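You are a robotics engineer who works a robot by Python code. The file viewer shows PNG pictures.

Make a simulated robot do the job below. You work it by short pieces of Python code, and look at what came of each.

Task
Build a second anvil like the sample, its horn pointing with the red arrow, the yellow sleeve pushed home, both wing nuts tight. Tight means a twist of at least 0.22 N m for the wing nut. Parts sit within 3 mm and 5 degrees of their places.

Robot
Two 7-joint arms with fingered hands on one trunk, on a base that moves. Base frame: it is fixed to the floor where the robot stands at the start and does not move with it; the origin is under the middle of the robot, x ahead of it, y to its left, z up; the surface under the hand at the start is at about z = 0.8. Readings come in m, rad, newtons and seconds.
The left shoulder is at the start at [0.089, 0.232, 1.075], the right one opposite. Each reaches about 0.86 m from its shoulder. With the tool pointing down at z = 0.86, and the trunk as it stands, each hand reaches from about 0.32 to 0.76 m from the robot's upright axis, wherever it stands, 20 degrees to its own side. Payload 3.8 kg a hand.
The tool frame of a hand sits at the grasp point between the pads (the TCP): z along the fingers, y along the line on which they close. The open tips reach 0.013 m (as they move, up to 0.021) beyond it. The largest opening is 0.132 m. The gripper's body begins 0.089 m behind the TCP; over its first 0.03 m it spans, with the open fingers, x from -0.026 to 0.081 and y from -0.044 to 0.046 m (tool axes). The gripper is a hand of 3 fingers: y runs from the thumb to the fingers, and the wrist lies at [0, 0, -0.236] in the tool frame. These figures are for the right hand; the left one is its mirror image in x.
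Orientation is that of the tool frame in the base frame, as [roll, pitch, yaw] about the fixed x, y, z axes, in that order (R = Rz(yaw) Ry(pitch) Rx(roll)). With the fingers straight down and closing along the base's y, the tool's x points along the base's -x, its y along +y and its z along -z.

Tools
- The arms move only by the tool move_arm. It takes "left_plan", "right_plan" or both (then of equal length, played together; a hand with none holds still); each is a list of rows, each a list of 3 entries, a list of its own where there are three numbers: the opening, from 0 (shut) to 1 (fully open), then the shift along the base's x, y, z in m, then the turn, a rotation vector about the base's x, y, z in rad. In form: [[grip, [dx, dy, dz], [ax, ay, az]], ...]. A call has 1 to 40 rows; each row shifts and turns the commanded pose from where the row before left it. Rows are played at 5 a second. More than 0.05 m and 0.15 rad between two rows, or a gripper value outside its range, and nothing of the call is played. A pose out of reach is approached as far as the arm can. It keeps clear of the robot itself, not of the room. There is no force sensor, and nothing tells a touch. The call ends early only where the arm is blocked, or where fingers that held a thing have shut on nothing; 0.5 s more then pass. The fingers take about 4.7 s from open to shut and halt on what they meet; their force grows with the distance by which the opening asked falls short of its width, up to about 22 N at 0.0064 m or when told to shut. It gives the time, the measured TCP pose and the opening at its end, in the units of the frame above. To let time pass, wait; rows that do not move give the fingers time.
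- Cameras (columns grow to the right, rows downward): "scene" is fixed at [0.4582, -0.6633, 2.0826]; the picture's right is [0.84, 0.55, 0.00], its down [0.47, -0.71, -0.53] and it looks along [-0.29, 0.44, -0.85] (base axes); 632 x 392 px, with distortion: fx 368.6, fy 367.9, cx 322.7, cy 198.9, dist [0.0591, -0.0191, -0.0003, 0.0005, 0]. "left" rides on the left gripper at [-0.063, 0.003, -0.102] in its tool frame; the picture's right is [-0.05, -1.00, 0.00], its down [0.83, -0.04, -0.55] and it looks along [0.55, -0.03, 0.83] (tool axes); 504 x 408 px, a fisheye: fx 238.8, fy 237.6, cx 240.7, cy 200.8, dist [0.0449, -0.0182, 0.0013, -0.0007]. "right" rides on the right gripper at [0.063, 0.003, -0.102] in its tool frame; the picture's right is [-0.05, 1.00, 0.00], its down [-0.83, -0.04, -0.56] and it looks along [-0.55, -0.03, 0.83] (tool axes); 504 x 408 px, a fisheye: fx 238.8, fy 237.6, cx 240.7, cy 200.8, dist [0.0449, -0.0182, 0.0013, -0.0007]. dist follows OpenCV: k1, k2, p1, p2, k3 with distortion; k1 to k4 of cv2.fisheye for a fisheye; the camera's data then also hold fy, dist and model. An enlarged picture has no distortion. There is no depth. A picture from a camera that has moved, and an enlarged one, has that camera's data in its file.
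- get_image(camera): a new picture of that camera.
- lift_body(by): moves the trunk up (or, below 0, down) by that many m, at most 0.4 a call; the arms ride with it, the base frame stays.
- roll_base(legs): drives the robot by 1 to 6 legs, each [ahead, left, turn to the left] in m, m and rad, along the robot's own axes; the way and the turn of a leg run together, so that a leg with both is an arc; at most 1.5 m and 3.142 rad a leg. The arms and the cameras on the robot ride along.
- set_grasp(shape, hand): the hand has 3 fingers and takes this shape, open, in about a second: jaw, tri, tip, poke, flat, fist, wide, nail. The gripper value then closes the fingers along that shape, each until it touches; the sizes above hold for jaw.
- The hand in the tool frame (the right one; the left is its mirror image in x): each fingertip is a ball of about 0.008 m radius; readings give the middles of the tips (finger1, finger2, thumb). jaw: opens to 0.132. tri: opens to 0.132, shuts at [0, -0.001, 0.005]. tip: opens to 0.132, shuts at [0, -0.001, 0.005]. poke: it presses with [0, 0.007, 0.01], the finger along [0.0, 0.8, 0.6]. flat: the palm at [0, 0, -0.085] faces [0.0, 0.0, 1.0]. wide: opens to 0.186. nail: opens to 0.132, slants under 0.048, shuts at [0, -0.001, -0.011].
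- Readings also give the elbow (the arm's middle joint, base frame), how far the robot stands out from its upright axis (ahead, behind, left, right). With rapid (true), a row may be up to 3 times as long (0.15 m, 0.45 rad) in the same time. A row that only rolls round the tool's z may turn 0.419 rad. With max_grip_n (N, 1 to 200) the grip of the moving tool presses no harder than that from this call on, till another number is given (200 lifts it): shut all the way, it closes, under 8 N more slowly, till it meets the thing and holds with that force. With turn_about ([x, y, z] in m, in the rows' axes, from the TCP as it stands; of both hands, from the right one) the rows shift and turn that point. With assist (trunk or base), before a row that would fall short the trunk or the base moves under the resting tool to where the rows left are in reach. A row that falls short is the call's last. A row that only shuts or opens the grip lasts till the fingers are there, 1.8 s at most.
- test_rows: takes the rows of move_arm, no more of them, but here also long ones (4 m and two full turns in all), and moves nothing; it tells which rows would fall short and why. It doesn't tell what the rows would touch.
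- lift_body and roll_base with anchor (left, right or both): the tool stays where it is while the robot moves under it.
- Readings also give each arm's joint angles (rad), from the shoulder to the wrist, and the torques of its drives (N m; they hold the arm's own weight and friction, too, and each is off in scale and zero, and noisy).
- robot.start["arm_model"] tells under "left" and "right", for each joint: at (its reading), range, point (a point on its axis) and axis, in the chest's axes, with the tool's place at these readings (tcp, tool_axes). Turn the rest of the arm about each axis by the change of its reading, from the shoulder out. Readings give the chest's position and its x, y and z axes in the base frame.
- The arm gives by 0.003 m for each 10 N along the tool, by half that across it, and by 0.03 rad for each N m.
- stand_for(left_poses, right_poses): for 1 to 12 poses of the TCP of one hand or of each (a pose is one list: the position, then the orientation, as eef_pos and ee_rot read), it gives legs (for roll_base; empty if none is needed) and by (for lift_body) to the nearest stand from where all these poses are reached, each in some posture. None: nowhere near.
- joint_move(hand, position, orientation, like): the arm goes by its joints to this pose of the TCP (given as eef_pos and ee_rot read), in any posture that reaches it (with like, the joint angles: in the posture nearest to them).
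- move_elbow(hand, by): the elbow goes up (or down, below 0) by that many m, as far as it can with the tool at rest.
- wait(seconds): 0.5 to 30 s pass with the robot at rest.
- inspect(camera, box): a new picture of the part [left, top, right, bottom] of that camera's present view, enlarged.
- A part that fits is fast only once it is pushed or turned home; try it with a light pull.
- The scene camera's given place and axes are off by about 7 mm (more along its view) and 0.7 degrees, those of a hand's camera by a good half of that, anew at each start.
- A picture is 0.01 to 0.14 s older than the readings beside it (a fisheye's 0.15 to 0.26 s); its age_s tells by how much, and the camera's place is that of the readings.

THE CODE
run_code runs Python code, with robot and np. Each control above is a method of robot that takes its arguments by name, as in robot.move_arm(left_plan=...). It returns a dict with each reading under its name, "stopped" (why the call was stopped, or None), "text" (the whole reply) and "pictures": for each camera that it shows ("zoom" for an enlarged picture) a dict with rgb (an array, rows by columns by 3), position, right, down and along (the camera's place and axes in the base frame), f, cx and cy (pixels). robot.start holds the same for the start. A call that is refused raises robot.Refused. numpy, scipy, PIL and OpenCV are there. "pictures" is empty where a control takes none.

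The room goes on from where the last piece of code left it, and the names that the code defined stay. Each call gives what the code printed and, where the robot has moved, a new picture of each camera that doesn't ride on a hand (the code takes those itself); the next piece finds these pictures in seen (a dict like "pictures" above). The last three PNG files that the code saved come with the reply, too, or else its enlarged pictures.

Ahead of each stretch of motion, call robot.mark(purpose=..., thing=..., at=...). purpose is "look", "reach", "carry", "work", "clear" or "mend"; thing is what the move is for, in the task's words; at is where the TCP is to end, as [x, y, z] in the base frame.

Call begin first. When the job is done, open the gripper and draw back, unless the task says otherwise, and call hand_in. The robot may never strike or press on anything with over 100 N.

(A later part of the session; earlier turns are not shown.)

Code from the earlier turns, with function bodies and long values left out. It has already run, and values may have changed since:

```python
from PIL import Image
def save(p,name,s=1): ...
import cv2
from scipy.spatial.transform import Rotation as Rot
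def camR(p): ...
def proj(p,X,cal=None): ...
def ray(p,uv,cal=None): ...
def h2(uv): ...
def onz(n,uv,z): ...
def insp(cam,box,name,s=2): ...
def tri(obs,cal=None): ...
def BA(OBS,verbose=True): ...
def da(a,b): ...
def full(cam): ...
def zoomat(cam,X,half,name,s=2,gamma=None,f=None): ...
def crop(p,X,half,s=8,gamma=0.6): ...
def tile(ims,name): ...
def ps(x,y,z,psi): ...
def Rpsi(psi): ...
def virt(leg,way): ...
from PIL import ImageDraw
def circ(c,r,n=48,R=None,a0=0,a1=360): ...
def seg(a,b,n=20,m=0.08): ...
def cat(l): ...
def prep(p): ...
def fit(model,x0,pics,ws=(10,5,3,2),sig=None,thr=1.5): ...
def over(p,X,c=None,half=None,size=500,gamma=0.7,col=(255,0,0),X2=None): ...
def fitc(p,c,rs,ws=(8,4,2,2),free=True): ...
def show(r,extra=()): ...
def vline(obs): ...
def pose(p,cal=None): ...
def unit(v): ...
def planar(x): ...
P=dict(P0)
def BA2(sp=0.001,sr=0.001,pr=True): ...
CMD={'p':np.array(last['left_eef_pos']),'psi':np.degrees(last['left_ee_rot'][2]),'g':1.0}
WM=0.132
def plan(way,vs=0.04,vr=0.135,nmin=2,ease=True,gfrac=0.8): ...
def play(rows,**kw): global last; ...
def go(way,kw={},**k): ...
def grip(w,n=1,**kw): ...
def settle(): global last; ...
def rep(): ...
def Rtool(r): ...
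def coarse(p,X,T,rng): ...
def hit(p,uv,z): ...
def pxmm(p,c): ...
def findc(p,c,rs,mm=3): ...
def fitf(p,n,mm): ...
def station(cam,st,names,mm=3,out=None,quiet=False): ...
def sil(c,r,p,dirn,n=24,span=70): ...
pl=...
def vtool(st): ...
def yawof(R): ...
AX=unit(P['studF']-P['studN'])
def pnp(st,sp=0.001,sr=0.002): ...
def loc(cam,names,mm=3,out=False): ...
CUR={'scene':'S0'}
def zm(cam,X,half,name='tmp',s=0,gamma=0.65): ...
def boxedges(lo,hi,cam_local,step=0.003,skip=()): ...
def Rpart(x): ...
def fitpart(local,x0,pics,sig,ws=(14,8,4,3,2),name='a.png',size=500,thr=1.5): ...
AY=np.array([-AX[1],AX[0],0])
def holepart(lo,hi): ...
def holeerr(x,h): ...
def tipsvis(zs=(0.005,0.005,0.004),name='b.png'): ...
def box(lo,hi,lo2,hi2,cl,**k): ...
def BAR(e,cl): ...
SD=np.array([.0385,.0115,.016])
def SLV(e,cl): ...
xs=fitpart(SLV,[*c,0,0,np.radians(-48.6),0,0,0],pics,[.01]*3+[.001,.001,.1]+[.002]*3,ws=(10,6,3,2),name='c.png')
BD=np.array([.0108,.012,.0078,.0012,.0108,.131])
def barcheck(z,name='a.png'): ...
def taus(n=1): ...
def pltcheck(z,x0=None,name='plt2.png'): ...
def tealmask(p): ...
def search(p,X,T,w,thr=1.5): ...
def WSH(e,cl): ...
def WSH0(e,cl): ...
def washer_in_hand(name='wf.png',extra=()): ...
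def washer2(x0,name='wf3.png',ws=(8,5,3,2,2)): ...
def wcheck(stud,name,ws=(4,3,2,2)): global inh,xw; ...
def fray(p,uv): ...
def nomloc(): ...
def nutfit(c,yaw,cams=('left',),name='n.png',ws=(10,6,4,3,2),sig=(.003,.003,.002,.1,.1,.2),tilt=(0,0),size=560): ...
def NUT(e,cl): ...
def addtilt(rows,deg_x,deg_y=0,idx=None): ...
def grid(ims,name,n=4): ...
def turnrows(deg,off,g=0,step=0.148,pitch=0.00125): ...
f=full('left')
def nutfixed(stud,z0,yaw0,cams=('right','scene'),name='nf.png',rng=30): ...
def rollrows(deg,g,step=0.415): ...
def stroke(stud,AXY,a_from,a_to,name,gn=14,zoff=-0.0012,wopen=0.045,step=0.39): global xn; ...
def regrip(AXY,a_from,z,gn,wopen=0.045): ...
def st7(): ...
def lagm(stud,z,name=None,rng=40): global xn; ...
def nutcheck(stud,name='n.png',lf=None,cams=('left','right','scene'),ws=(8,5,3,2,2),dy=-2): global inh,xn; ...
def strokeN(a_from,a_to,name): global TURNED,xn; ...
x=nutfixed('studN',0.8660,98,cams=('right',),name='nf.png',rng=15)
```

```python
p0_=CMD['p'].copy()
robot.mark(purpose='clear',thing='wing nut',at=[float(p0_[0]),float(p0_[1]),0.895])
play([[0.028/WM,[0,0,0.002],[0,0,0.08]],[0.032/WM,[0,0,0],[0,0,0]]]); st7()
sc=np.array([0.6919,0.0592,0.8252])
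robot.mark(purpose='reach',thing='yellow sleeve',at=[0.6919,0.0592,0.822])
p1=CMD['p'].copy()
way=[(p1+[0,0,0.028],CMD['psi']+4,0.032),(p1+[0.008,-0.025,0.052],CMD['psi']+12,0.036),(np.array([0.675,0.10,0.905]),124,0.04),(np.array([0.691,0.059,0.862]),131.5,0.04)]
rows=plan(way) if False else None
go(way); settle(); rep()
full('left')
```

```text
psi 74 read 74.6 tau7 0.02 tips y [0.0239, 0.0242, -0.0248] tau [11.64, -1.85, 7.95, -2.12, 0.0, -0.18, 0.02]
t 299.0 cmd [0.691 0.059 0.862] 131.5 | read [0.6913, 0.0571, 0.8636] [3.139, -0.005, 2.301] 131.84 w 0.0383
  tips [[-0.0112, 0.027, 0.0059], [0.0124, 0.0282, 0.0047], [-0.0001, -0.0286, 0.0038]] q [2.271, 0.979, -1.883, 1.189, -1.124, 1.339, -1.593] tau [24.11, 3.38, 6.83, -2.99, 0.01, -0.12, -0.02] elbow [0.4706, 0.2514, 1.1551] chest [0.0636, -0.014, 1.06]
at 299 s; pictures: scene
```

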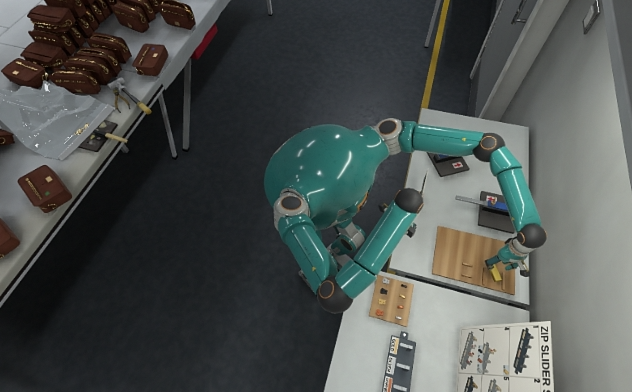

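```python
nomloc()
print(vtool(CUR['left']))
f=full('left'); save(f['rgb'],'f.png') if isinstance(f,dict) else None
print(xs, SD)
pl=zm('left',sc,85,'tmp')
pr=zm('right',sc,28,'tmp')
x=fitpart(SLV,xs,[pl],[.004,.004,.0003,.002,.002,.1]+[1e-5]*(len(xs)-6),name='a.png',size=800)
print(x)
```

```text
(array([0.6919, 0.0565, 0.8647]), array([[-0.666 ,  0.746 , -0.0007],
       [ 0.746 ,  0.6659,  0.0042],
       [ 0.0036,  0.0023, -1.    ]]))
Traceback (most recent call last):
  File "code109", line 3, in <module>
    f=full('left'); save(f['rgb'],'f.png') if isinstance(f,dict) else None
                    ~~~~^^^^^^^^^^^^^^^^^^
  File "code1", line 5, in save
    im=Image.fromarray(p['rgb'].astype(np.uint8))
                       ~^^^^^^^
IndexError: only integers, slices (`:`), ellipsis (`...`), numpy.newaxis (`None`) and integer or boolean arrays are valid indices
at 299 s; pictures: none, as the robot has not moved
```

```python
f=full('left'); save(f,'f.png')
print(xs, SD)
pl=zm('left',sc,85,'tmp')
x=fitpart(SLV,xs,[pl],[.004,.004,.0003,.002,.002,.1]+[1e-5]*(len(xs)-6),name='a.png',size=800)
print(x)
```

```text
[ 0.6919  0.0592  0.8252 -0.0091  0.     -0.8466 -0.0001 -0.0007 -0.0008] [0.0385 0.0115 0.016 ]
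fit [0.6926 0.0577 0.8238] rpy [ -0.52   1.87 -48.54] extra [-0.12 -0.44 -0.77] (0.28, 118, 134)
[ 0.6926  0.0577  0.8238 -0.0091  0.0326 -0.8471 -0.0001 -0.0004 -0.0008]
at 299 s; pictures: f.png, a.png
```

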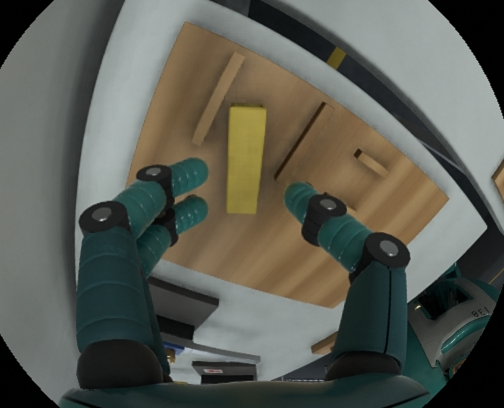

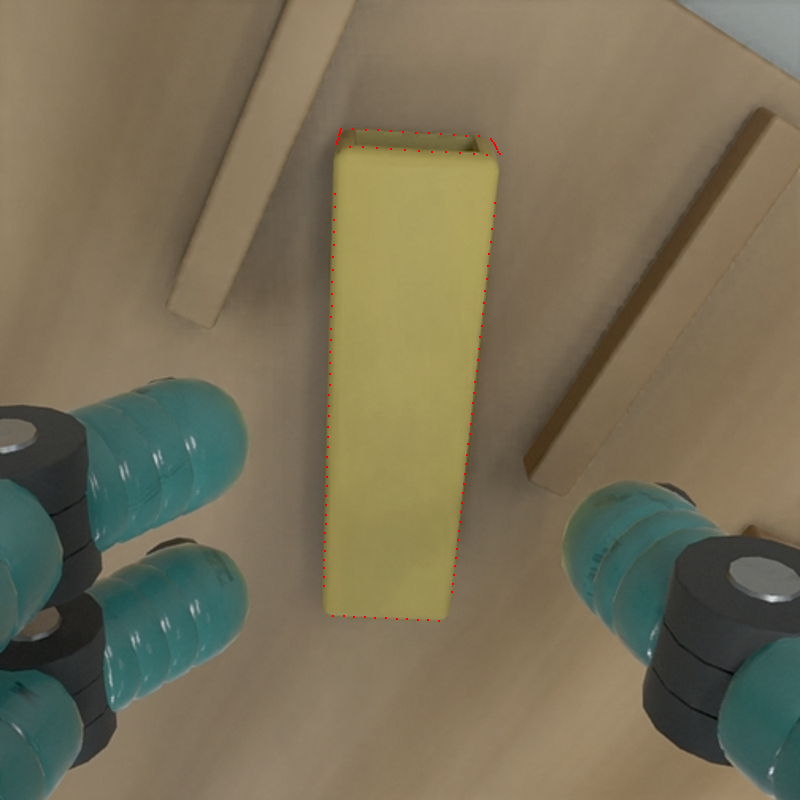

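```python
x0_=xs.copy(); x0_[3]=0;x0_[4]=0; x0_[:2]=x[:2]
x=fitpart(SLV,x0_,[pl],[.004,.004,.004,1e-6,1e-6,.1]+[1e-7]*3,name='a.png',size=800)
x2=fitpart(SLV,x0_,[pl],[.004,.004,1e-7,1e-6,1e-6,.1]+[1e-3,1e-3,1e-7],name='tmp.png',size=800)
vt,Rt=vtool(CUR['left'])
print('sleeve in tool',Rt.T@(x[:3]-vt), Rt.T@(x2[:3]-vt))
print(pl['rgb'].shape)
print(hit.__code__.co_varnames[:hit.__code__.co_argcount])
k_=pl['rgb'].shape[1]/800
for nm_,uv_ in dict(r4a=(213,328),r4b=(355,0),r4c=(168,311),r3a=(529,481),r3b=(772,113),r3c=(566,495)).items():
    try:
        X=hit(pl,np.array(uv_)*k_,0.8165)
    except Exception as e:
        print(e);break
    print(nm_,X,(Rt.T@(X-x2[:3]))[:2]*1000)
```

```text
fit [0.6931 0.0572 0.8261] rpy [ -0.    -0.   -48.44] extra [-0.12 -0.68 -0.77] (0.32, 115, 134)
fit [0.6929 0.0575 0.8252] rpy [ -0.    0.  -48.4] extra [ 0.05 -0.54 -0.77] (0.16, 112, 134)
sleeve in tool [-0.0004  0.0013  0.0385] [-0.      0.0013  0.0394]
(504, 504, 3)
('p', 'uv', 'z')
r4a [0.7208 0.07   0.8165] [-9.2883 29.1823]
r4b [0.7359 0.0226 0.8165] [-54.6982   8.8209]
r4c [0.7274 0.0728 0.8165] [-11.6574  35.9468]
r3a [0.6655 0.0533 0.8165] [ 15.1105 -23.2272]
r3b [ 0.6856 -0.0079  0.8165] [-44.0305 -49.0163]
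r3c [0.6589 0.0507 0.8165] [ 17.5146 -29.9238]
at 299 s; pictures: a.png, tmp.png
```

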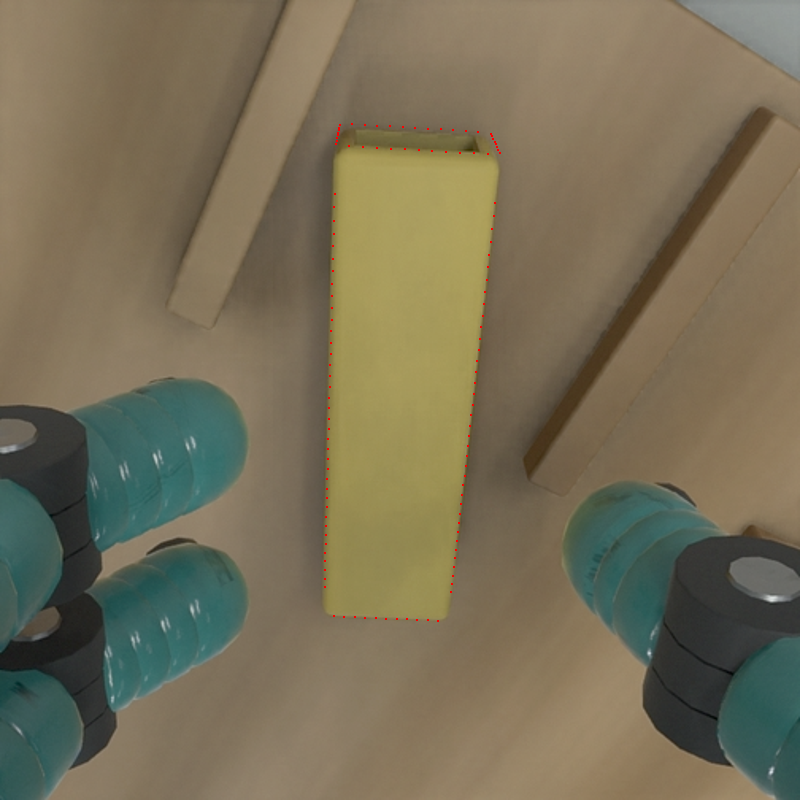

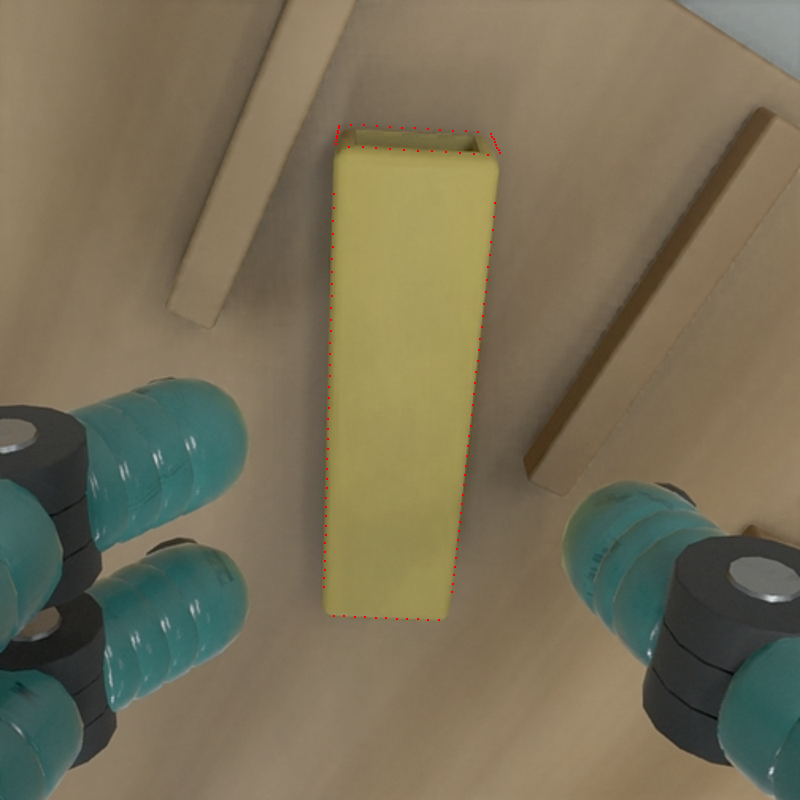

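```python
tgt=CMD['p']+Rt@np.array([0.002,0.0009,0])*[1,1,0]+[0,0,-0.0395]
robot.mark(purpose='reach',thing='yellow sleeve',at=[float(v) for v in tgt])
go([(tgt+[0,0,0.017],131.4,0.031),(tgt,131.4,0.0272)],vs=0.015); settle(); rep()
nomloc(); vt,Rt=vtool(CUR['left']); print(vt)
pl=zm('left',sc,105,'tmp')
x=fitpart(SLV,x2,[pl],[.004,.004,.004,1e-6,1e-6,.1]+[1e-7]*3,name='a.png',size=800)
print('sleeve in tool',Rt.T@(x[:3]-vt))
pr=zm('right',sc,24,'b.png')
```

```text
t 300.8 cmd [0.6903 0.0611 0.8225] 131.4 | read [0.6918, 0.0602, 0.8244] [3.141, -0.005, 2.301] 131.84 w 0.0272
  tips [[-0.012, 0.0191, 0.0053], [0.0118, 0.0203, 0.0047], [0.0003, -0.0201, 0.0032]] q [2.206, 0.97, -1.885, 1.201, -1.152, 1.272, -1.585] tau [21.03, 2.28, 6.37, -2.56, 0.31, 0.05, -0.03] elbow [0.4797, 0.2524, 1.1405] chest [0.0635, -0.0139, 1.06]
[0.6912 0.0593 0.8269]
fit [0.6926 0.0591 0.8245] rpy [ -0.     0.   -48.35] extra [ 0.05 -0.54 -0.77] (0.41, 99, 134)
sleeve in tool [-0.0011  0.0009  0.0024]
at 301 s; pictures: scene, a.png
```

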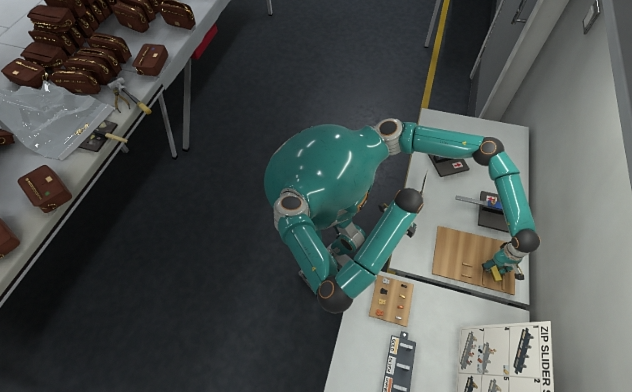

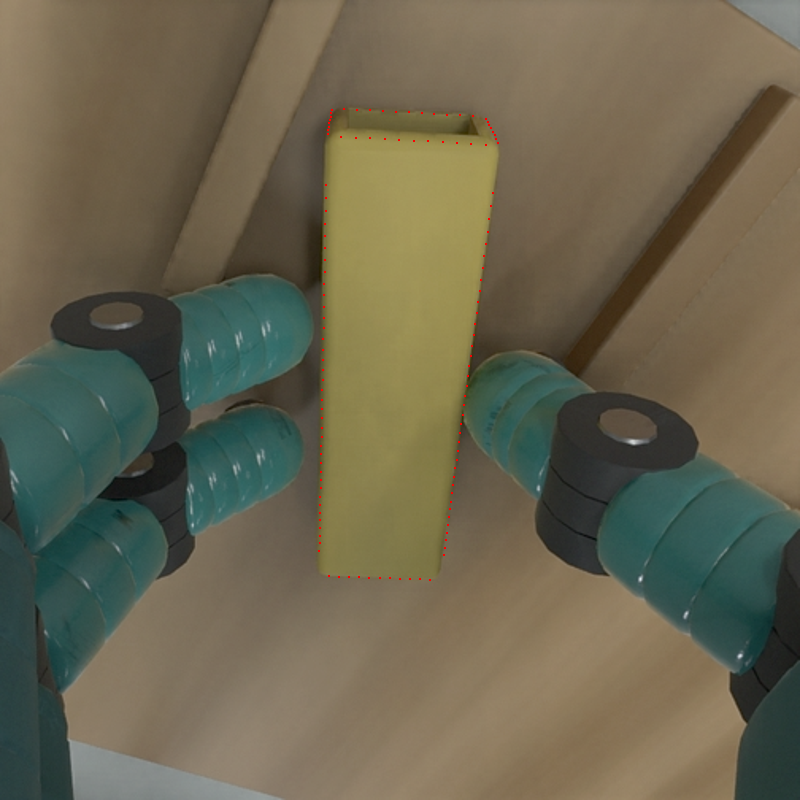

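```python
pr=zm('right',sc,14,'b.png'); save(pr,'b.png')
ps_=zm('scene',sc,14,'c.png'); save(ps_,'c.png')
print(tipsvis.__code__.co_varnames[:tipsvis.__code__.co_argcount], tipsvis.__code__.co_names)
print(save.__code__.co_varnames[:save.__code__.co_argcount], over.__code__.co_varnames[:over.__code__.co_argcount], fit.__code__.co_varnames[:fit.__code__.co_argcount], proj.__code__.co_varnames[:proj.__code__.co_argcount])
```

```text
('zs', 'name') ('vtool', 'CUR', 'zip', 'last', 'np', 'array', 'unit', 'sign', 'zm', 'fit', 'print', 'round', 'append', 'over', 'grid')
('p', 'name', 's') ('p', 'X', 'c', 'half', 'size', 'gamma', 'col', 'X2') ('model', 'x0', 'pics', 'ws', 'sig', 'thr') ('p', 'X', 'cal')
at 301 s; pictures: b.png, c.png
```

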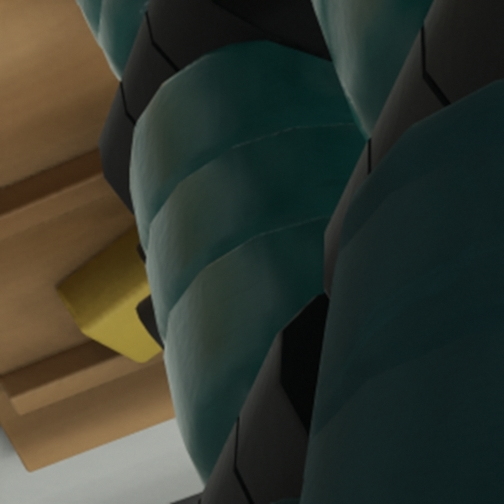

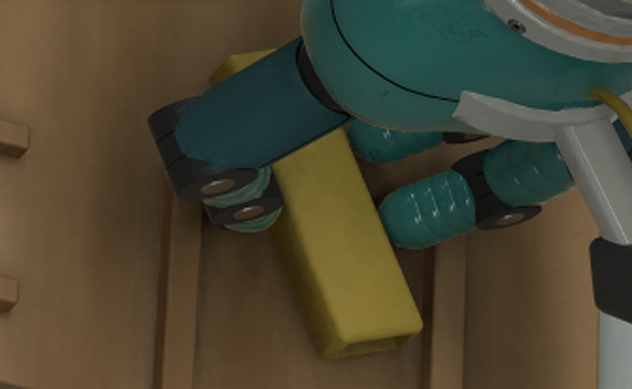

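```python
grip(0.0,max_grip_n=7); settle(); rep()
nomloc(); vt,Rt=vtool(CUR['left']); print(vt)
pl=zm('left',sc,105,'tmp')
x=fitpart(SLV,x,[pl],[.004,.004,.004,1e-6,1e-6,.1]+[1e-7]*3,name='a.png',size=800)
print('sleeve in tool',Rt.T@(x[:3]-vt))
ps_=zm('scene',sc,14,'c.png'); save(ps_,'c.png')
```

```text
t 302.2 cmd [0.6903 0.0611 0.8225] 131.4 | read [0.6908, 0.0596, 0.824] [3.139, -0.003, 2.296] 131.55 w 0.0196
  tips [[-0.0119, 0.018, 0.0044], [0.0116, 0.0178, 0.0052], [0.0, -0.0175, 0.0041]] q [2.206, 0.97, -1.887, 1.204, -1.154, 1.269, -1.581] tau [23.83, 3.45, 6.87, -3.18, 0.02, -0.11, 0.01] elbow [0.4797, 0.2524, 1.1405] chest [0.0636, -0.014, 1.06]
[0.6909 0.0599 0.8245]
fit [0.6928 0.06   0.8234] rpy [ -0.    -0.   -48.85] extra [ 0.05 -0.54 -0.77] (0.33, 89, 109)
sleeve in tool [-0.0012  0.0015  0.0011]
at 302 s; pictures: scene, a.png, c.png
```

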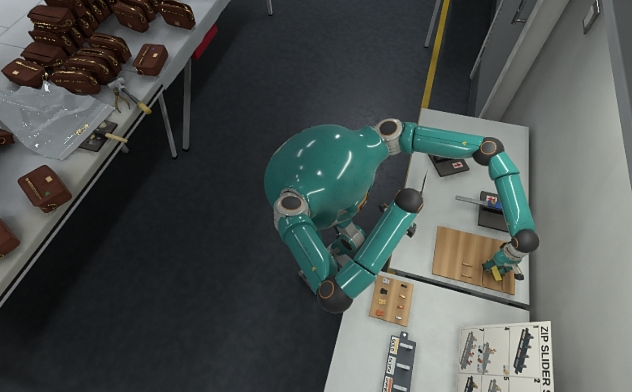

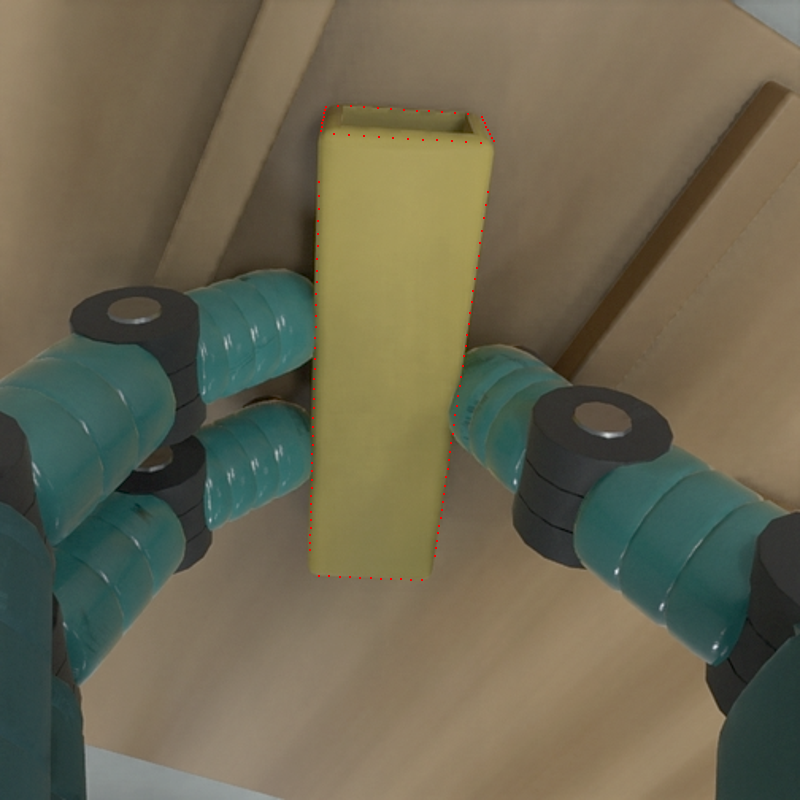

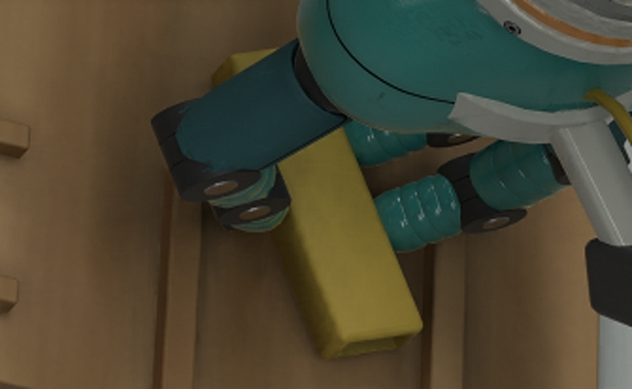

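```python
SL_IN0=(x.copy(),vt.copy(),Rt.copy()); PL0=pl
loc('right',['ar1','ar2','nutF'])
print(BD); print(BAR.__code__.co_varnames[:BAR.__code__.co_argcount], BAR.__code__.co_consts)
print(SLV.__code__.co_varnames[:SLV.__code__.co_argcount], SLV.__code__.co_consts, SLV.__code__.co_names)
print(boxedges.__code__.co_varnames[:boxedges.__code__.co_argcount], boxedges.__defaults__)
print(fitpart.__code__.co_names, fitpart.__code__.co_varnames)
sN=P['studN'].copy(); A3=np.r_[AX[:2],0]; B3=np.r_[AY[:2],0]
hc=np.r_[sN[:2],0.846]-A3*0.08
pr=zm('right',hc,36,'tmp'); save(pr,'b.png')
pt=zm('right',hc-A3*0.048,10,'tmp'); save(pt,'a.png')
ps_=zm('scene',hc,16,'tmp'); save(ps_,'c.png')
```

```text
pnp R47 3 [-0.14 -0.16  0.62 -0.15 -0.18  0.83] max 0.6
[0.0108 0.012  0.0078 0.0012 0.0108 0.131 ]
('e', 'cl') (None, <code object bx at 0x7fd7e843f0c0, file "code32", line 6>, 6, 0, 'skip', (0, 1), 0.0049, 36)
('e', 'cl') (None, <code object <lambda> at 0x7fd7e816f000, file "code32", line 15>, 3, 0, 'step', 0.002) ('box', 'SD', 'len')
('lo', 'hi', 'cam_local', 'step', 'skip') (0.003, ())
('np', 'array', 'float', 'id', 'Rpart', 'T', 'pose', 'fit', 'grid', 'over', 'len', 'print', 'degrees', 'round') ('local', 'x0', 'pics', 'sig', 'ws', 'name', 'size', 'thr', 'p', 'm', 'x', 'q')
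at 302 s; pictures: b.png, a.png, c.png
```

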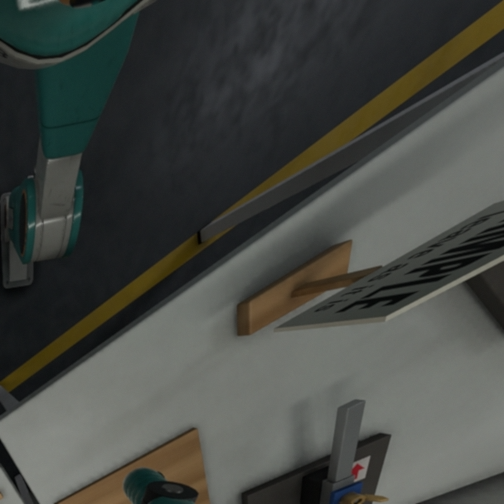

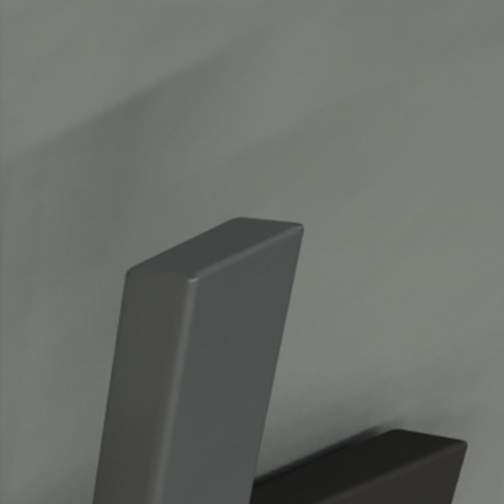

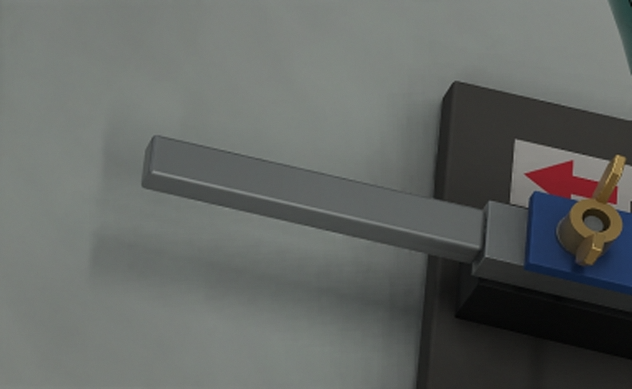

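```python
HD=np.array([0.0078,0.0096])
def HORN(e,cl):
    d=HD+(np.array(e[:2]) if len(e)>=2 else 0)
    return boxedges(np.array([0,-d[0],-d[1]]),np.array([0.1045,d[0],0]),cl,step=0.002,skip=((0,1),))
tip0=np.r_[sN[:2],0.8485]-A3*0.131
pr=zm('right',hc,16,'tmp')
xh=fitpart(HORN,np.r_[tip0,0,0,np.radians(16.6),0,0],[pr,pt,ps_],[.003,.003,.002,1e-5,1e-5,.02,.001,.001],name='a.png',size=520)
print('rel studN', (xh[:3]-sN)@A3, (xh[:3]-sN)@B3)
mo=x[:3]+Rot.from_euler('z',x[5]).apply([0.0385,0,-0.007])
pm=zm('left',mo,18,'tmp'); save(pm,'b.png',2)
pms=zm('scene',mo,6,'tmp'); save(pms,'c.png')
```

```text
Traceback (most recent call last):
  File "code116", line 7, in <module>
    xh=fitpart(HORN,np.r_[tip0,0,0,np.radians(16.6),0,0],[pr,pt,ps_],[.003,.003,.002,1e-5,1e-5,.02,.001,.001],name='a.png',size=520)
  File "code26", line 33, in fitpart
    x,q=fit(m,x0,pics,ws,sig=np.array(sig),thr=thr)
        ~~~^^^^^^^^^^^^^^^^^^^^^^^^^^^^^^^^^^^^^^^^
  File "code14", line 31, in fit
    M=[search(p,*model(x,p),w,thr) for p in pics]
                 ~~~~~^^^^^
  File "code26", line 32, in m
    X,T=local(x[6:],cl[id(p)]); R=Rpart(x); return X@R.T+x[:3],T@R.T
    ^^^
ValueError: too many values to unpack (expected 2)
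at 302 s; pictures: 1394_zoom.png
```

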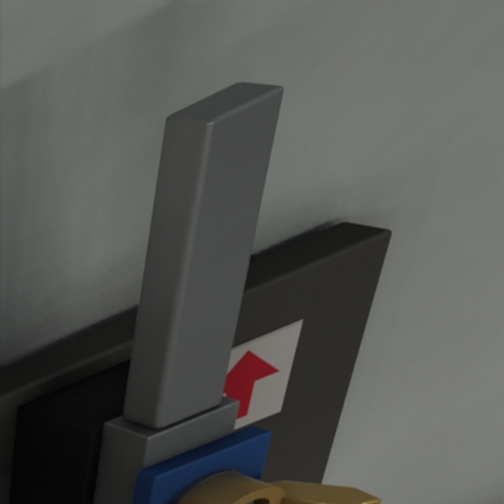

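```python
def HORN(e,cl):
    d=HD+(np.array(e[:2]) if len(e)>=2 else 0)
    E=boxedges(np.array([0,-d[0],-d[1]]),np.array([0.1045,d[0],0]),cl,step=0.002,skip=((0,1),))
    try: return cat(*E)
    except Exception: return cat(E)
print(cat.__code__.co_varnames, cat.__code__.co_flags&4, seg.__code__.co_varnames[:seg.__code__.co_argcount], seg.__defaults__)
xh=fitpart(HORN,np.r_[tip0,0,0,np.radians(16.6),0,0],[pr,pt,ps_],[.003,.003,.002,1e-5,1e-5,.02,.001,.001],name='a.png',size=520)
print('rel studN', (xh[:3]-sN)@A3, (xh[:3]-sN)@B3)
mo=x[:3]+Rot.from_euler('z',x[5]).apply([0.0385,0,-0.007])
pm=zm('left',mo,18,'tmp'); save(pm,'b.png',2)
pms=zm('scene',mo,6,'tmp'); save(pms,'c.png')
```

```text
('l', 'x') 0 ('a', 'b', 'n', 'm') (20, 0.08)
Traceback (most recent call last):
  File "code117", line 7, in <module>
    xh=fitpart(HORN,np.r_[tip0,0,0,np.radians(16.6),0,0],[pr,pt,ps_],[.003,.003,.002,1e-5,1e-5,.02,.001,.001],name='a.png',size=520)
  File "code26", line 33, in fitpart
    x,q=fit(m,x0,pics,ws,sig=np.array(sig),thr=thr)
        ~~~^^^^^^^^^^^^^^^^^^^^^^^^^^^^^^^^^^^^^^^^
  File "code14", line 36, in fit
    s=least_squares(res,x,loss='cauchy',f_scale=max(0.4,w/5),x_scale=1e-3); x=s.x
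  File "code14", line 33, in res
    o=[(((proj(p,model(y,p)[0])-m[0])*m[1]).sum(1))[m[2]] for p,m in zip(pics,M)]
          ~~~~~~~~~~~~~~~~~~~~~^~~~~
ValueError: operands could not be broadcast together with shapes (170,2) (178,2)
at 302 s; pictures: none, as the robot has not moved
```

```python
def HORN(e,cl):
    d=HD+(np.array(e[:2]) if len(e)>=2 else 0)
    X,T=cat(boxedges(np.array([0,-HD[0],-HD[1]]),np.array([0.1045,HD[0],0]),cl,step=0.002,skip=((0,1),)))
    return X*np.r_[1,d/HD],T
xh=fitpart(HORN,np.r_[tip0,0,0,np.radians(16.6),0,0],[pr,pt,ps_],[.003,.003,.002,1e-5,1e-5,.02,.001,.001],name='a.png',size=520)
print('rel studN', (xh[:3]-sN)@A3, (xh[:3]-sN)@B3)
mo=x[:3]+Rot.from_euler('z',x[5]).apply([0.0385,0,-0.007])
pm=zm('left',mo,18,'tmp'); save(pm,'b.png',2)
pms=zm('scene',mo,6,'tmp'); save(pms,'c.png')
```

```text
fit [0.4634 0.2566 0.8488] rpy [-0.   -0.   16.66] extra [-0.22 -0.63] (0.25, 396, 457)
rel studN -0.1322940977881844 -0.001508323441876082
at 302 s; pictures: a.png, b.png, c.png
```

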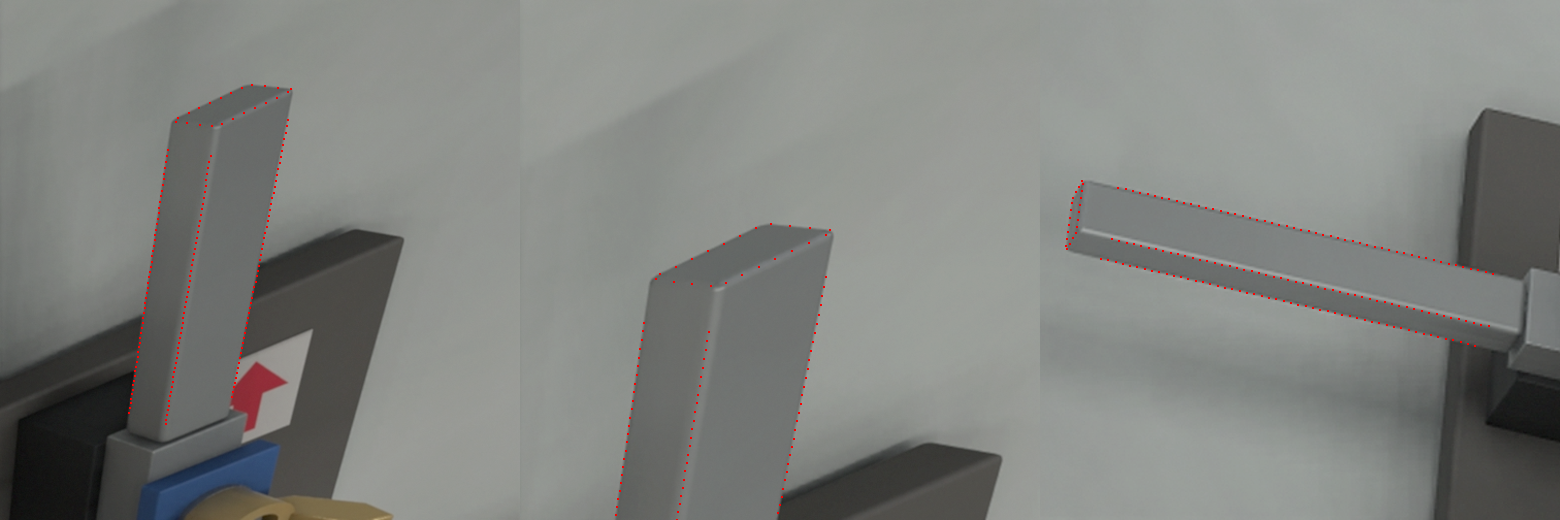

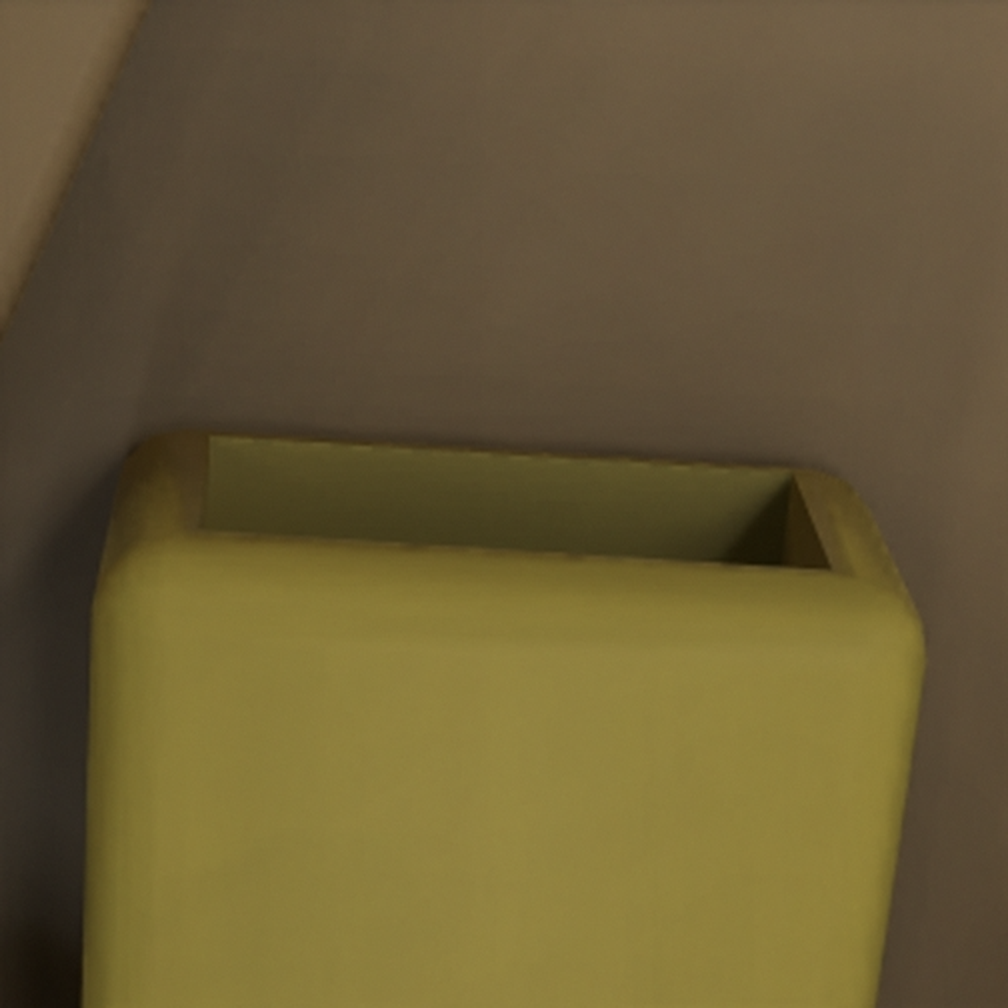

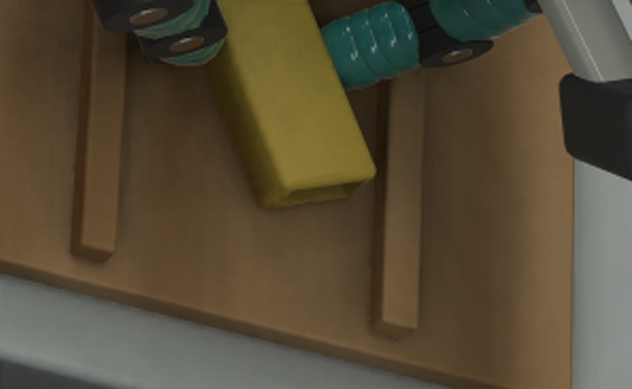

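```python
hd=np.radians(16.7); HA=np.array([np.cos(hd),np.sin(hd),0]); HB=np.array([-np.sin(hd),np.cos(hd),0])
tipc=np.r_[xh[:2],0.8440]
pre=tipc-HA*(0.007+0.0397)-HB*0.0015+[0,0,0.009]-np.array([0.001,0,0.0025])
print(pre)
robot.mark(purpose='carry',thing='yellow sleeve',at=[float(v) for v in pre])
p1=CMD['p'].copy()
way=[(p1+[0,0,0.012],131.4),(p1+[-0.012,0.006,0.04],135),(np.array([0.55,0.15,0.885]),166),(pre-HA*0.004-HB*0.015+[0,0,0.022],194),(pre,196.6)]
go(way); settle(); rep()
save(full('left'),'f.png')
pr=zm('right',tipc,24,'tmp'); save(pr,'b.png')
```

```text
[0.4181 0.2417 0.8505]
t 305.6 cmd [0.4181 0.2417 0.8505] 196.6 | read [0.4173, 0.2393, 0.8527] [-3.14, 0.0, -2.85] 196.71 w 0.0196
  tips [[-0.0119, 0.018, 0.0044], [0.0116, 0.0178, 0.0052], [0.0, -0.0175, 0.0041]] q [2.515, 2.011, -2.053, 2.485, -1.463, 1.396, -0.113] tau [6.56, -5.52, 6.51, -1.59, 0.01, -0.11, 0.0] elbow [0.2748, 0.499, 1.1361] chest [0.0636, -0.0138, 1.0576]
at 306 s; pictures: scene, f.png, b.png
```

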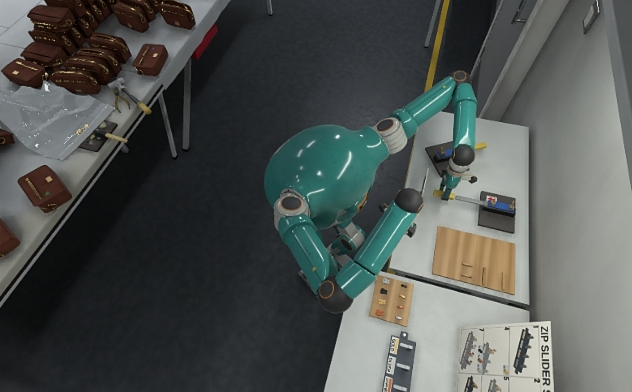

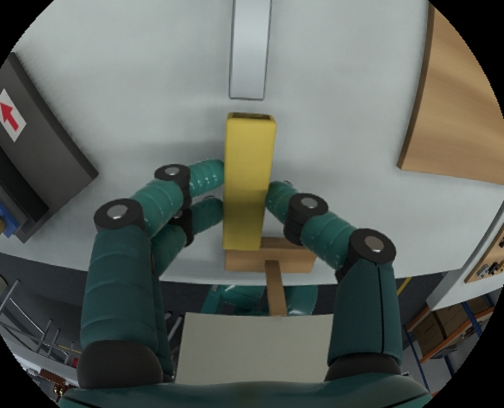

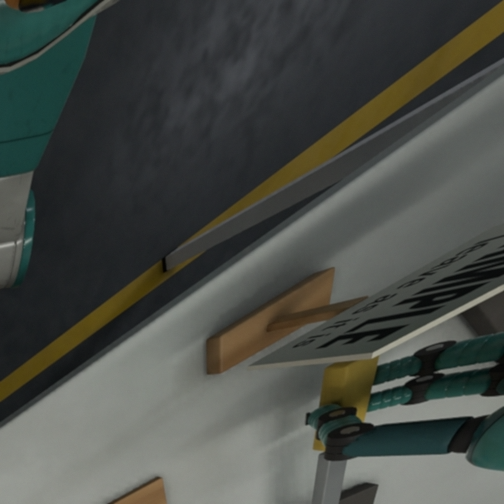

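```python
loc('right',['ar1','ar2','nutF']); nomloc()
vt,Rt=vtool(CUR['left']); print(vt)
pr=zm('right',tipc-HA*0.01,16,'tmp'); save(pr,'b.png',2)
pl=zm('left',tipc-HA*0.005,60,'tmp'); save(pl,'a.png',2)
ps_=zm('scene',tipc-HA*0.015,14,'tmp'); save(ps_,'c.png',2)
print(pr['f'],pl['f'],ps_['f'])
```

```text
pnp R48 3 [-0.27 -0.22  0.66 -0.18 -0.23  0.73] max 0.7
[0.4182 0.2392 0.8532]
940.1 820.6 5153.4
at 306 s; pictures: b.png, a.png, c.png
```

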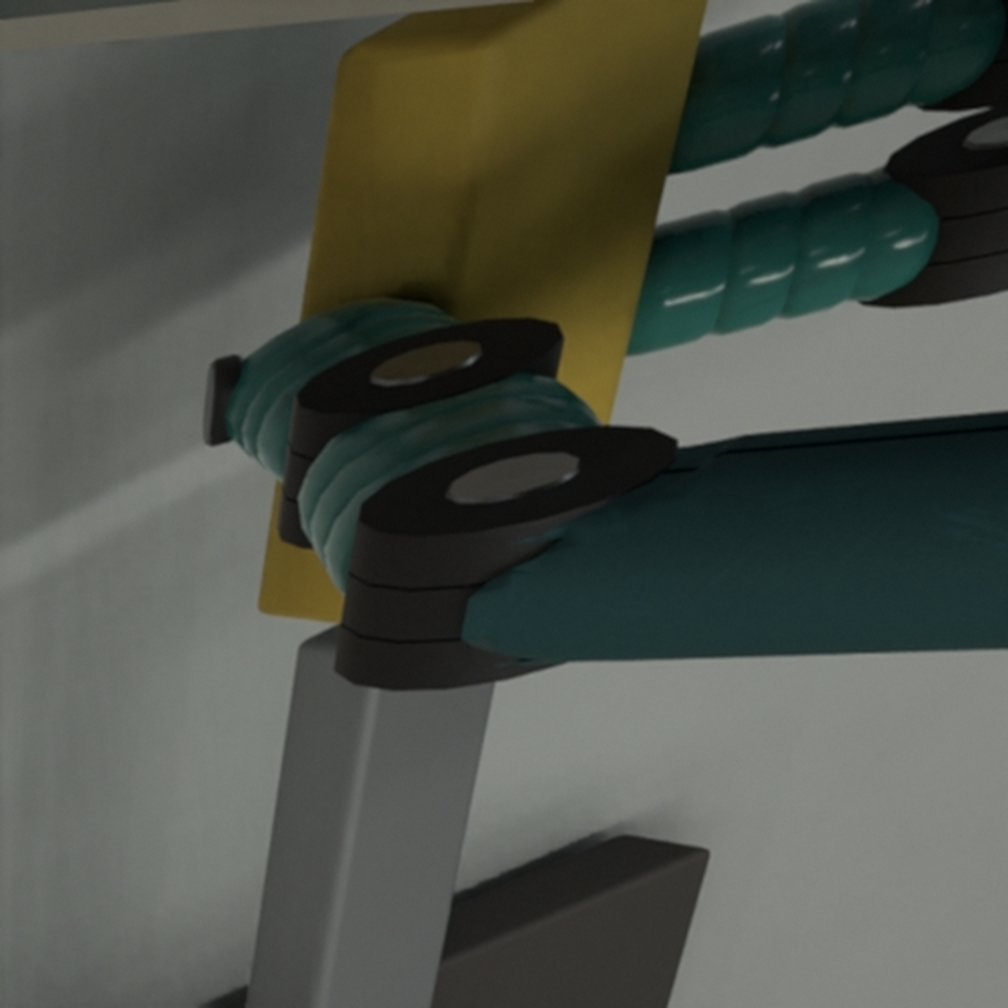

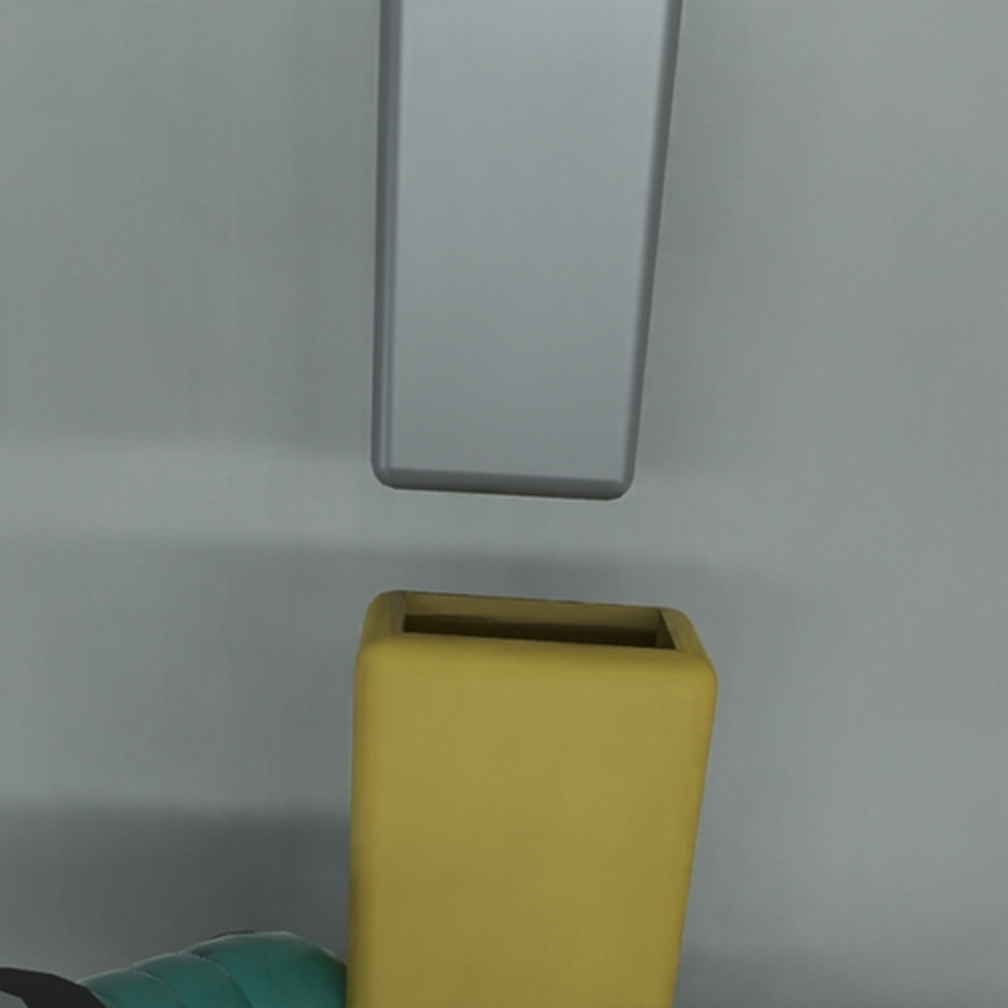

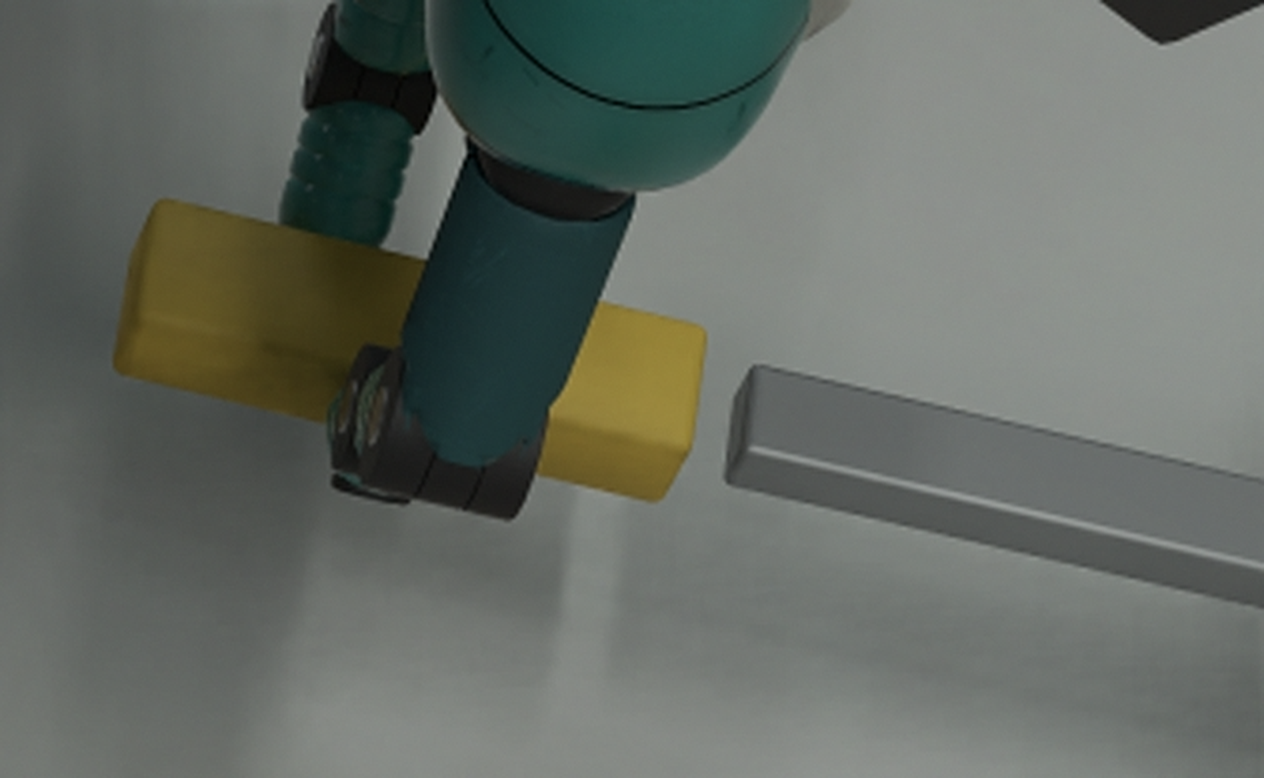

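```python
def rb_edges(half,r,cl,skipx=None):
    h=np.array(half)-r; E=[]
    for a in range(3):
        b_,c_=[k for k in range(3) if k!=a]
        for sb in(-1,1):
            for sc_ in(-1,1):
                m=np.zeros(3); m[b_]=sb*h[b_]; m[c_]=sc_*h[c_]
                if skipx is not None and a!=0 and np.sign(m[0])==skipx: continue
                vb=(cl[b_]-m[b_])*sb>r; vc=(cl[c_]-m[c_])*sc_>r
                if vb!=vc: E.append((a,b_,c_,sb,sc_,max(4,int(2*h[a]/0.0012))))
    return E
def rb_pts(half,r,cl,E):
    h=np.array(half)-r; Xs_=[];Ts_=[]
    for a,b_,c_,sb,sc_,n in E:
        m=np.zeros(3); m[b_]=sb*h[b_]; m[c_]=sc_*h[c_]
        v=np.array([cl[b_]-m[b_],cl[c_]-m[c_]]); L=np.linalg.norm(v); v/=L
        nn=np.array([-v[1],v[0]])
        if nn@[sb,sc_]<0: nn=-nn
        nn=nn*np.sqrt(1-(r/L)**2)+v*r/L
        m[b_]+=r*nn[0]; m[c_]+=r*nn[1]
        X=np.tile(m,(n,1)); X[:,a]=np.linspace(-h[a],h[a],n)*0.96
        T=np.zeros((n,3)); T[:,a]=1
        Xs_.append(X);Ts_.append(T)
    return np.vstack(Xs_),np.vstack(Ts_)
HH=np.array([0.0522,0.008,0.005]); HR=0.0013; SH=np.array([0.0385,0.0111,0.0081]); SR=0.002
def occl(p,uv):
    im=p['rgb'].astype(float); 
    teal=((im[...,1]-im[...,0])>0.3*im[...,1])&(im[...,1]>12)
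    dark=(im.max(2)<45)&(im[...,2]>0.6*im[...,0])
    m=cv2.dilate((teal|dark).astype(np.uint8),np.ones((7,7)))
    H_,W_=m.shape; u=np.clip(uv[:,0].round().astype(int),0,W_-1); v=np.clip(uv[:,1].round().astype(int),0,H_-1)
    return m[v,u]>0
def jointfit(pics,x0,name='a.png',sigd=1e-3,ws=(12,7,4,3,2,2),size=520):
    # x: horn tip centre(3), rpy(3), sleeve mouth centre in horn frame(3), rpy(3), dims(5), cam offsets left(6) scene(3)
    def frames(x,p):
        Rh=Rot.from_euler('xyz',x[3:6]).as_matrix(); t=x[:3].copy()
        if p['cam']=='left': t=t+x[17:20]; Rh=Rh@Rot.from_rotvec(x[20:23]).as_matrix()
        if p['cam']=='scene': t=t+x[23:26]
        hh=HH+np.r_[0,x[12:14]]; sh=SH+x[14:17]
        Rs=Rh@Rot.from_euler('xyz',x[9:12]).as_matrix()
        return [(t+Rh@[hh[0],0,0],Rh,hh,HR),(t+Rh@x[6:9]-Rs@[sh[0],0,0],Rs,sh,SR)]
    def campos(p):
        a,b=pose(p); return a if np.shape(a)==(3,) else b
    C={id(p):campos(p) for p in pics}
    E={id(p):[rb_edges(h,r,R.T@(C[id(p)]-t),skipx=(1 if k==0 else None)) for k,(t,R,h,r) in enumerate(frames(x0,p))] for p in pics}
    KEEP={}
    def model(x,p):
        o=[];oT=[]
        for k,((t,R,h,r),e) in enumerate(zip(frames(x,p),E[id(p)])):
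            X,T=rb_pts(h,r,R.T@(C[id(p)]-t),e)
            if k==0:
                kk=X[:,0]+h[0]>x0[6]+0.006 if x0[6]>0 else np.ones(len(X),bool)
                X=X[kk];T=T[kk]
            o.append(X@R.T+t); oT.append(T@R.T)
        X=np.vstack(o);T=np.vstack(oT)
        if id(p) in KEEP: X=X[KEEP[id(p)]];T=T[KEEP[id(p)]]
        return X,T
    sig=np.r_[[.003]*3,.003,.003,.02,[.01]*3,[.05]*3,[sigd]*5,[.003]*3,.005,.005,.02,[.001]*3]
    x=x0.copy()
    for it in range(2):
        KEEP.clear()
        kk={id(p):~occl(p,proj(p,model(x,p)[0])) for p in pics}; KEEP.update(kk)
        x,q=fit(model,x,pics,ws if it==0 else (3,2,2),sig=sig,thr=1.5)
    ims=[]
    for p in pics:
        im=Image.fromarray((255*(p['rgb']/255.)**0.7).astype(np.uint8)); k=size/im.size[1]; im=im.resize((int(im.size[0]*k),size)); d=ImageDraw.Draw(im)
        for u,v in (proj(p,model(x,p)[0])+0.5)*k: d.point((u,v),fill=(255,0,0)); d.point((u+1,v),fill=(255,0,0))
        ims.append(np.array(im))
    Image.fromarray(np.hstack(ims)).save(name)
    print('q',q,'horn',x[:3],np.degrees(x[3:6]).round(2),'\n mouth mm',(x[6:9]*1000).round(2),'rpy',np.degrees(x[9:12]).round(2),'\n dims',(x[12:17]*1000).round(2),'offL',(x[17:20]*1000).round(2),np.degrees(x[20:23]).round(2),'offS',(x[23:26]*1000).round(2))
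    return x
pl2=zm('left',tipc-HA*0.012,115,'tmp'); pr2=zm('right',tipc+HA*0.01,21,'tmp'); ps2=zm('scene',tipc+HA*0.01,18,'tmp')
xj0=np.zeros(26); xj0[:3]=tipc+HA*0.0006; xj0[5]=hd; xj0[6:9]=[-0.008,-0.0025,0]
xj=jointfit([pl,pl2,pr,ps2],xj0)
```

```text
q (0.1, 759, 763) horn [0.4632 0.2575 0.8433] [-0.02  0.18 16.9 ] 
 mouth mm [-7.46 -2.77  2.81] rpy [-0.6   0.08 -0.65] 
 dims [-0.03 -0.11  0.38  0.07 -0.16] offL [-0.4  -0.76 -1.07] [ 0.04  0.05 -0.1 ] offS [ 0.39 -0.19 -0.05]
at 306 s; pictures: none, as the robot has not moved
```

View /tmp/a.png

```text
The path /tmp/a.png does not exist. Please provide a valid path.
```

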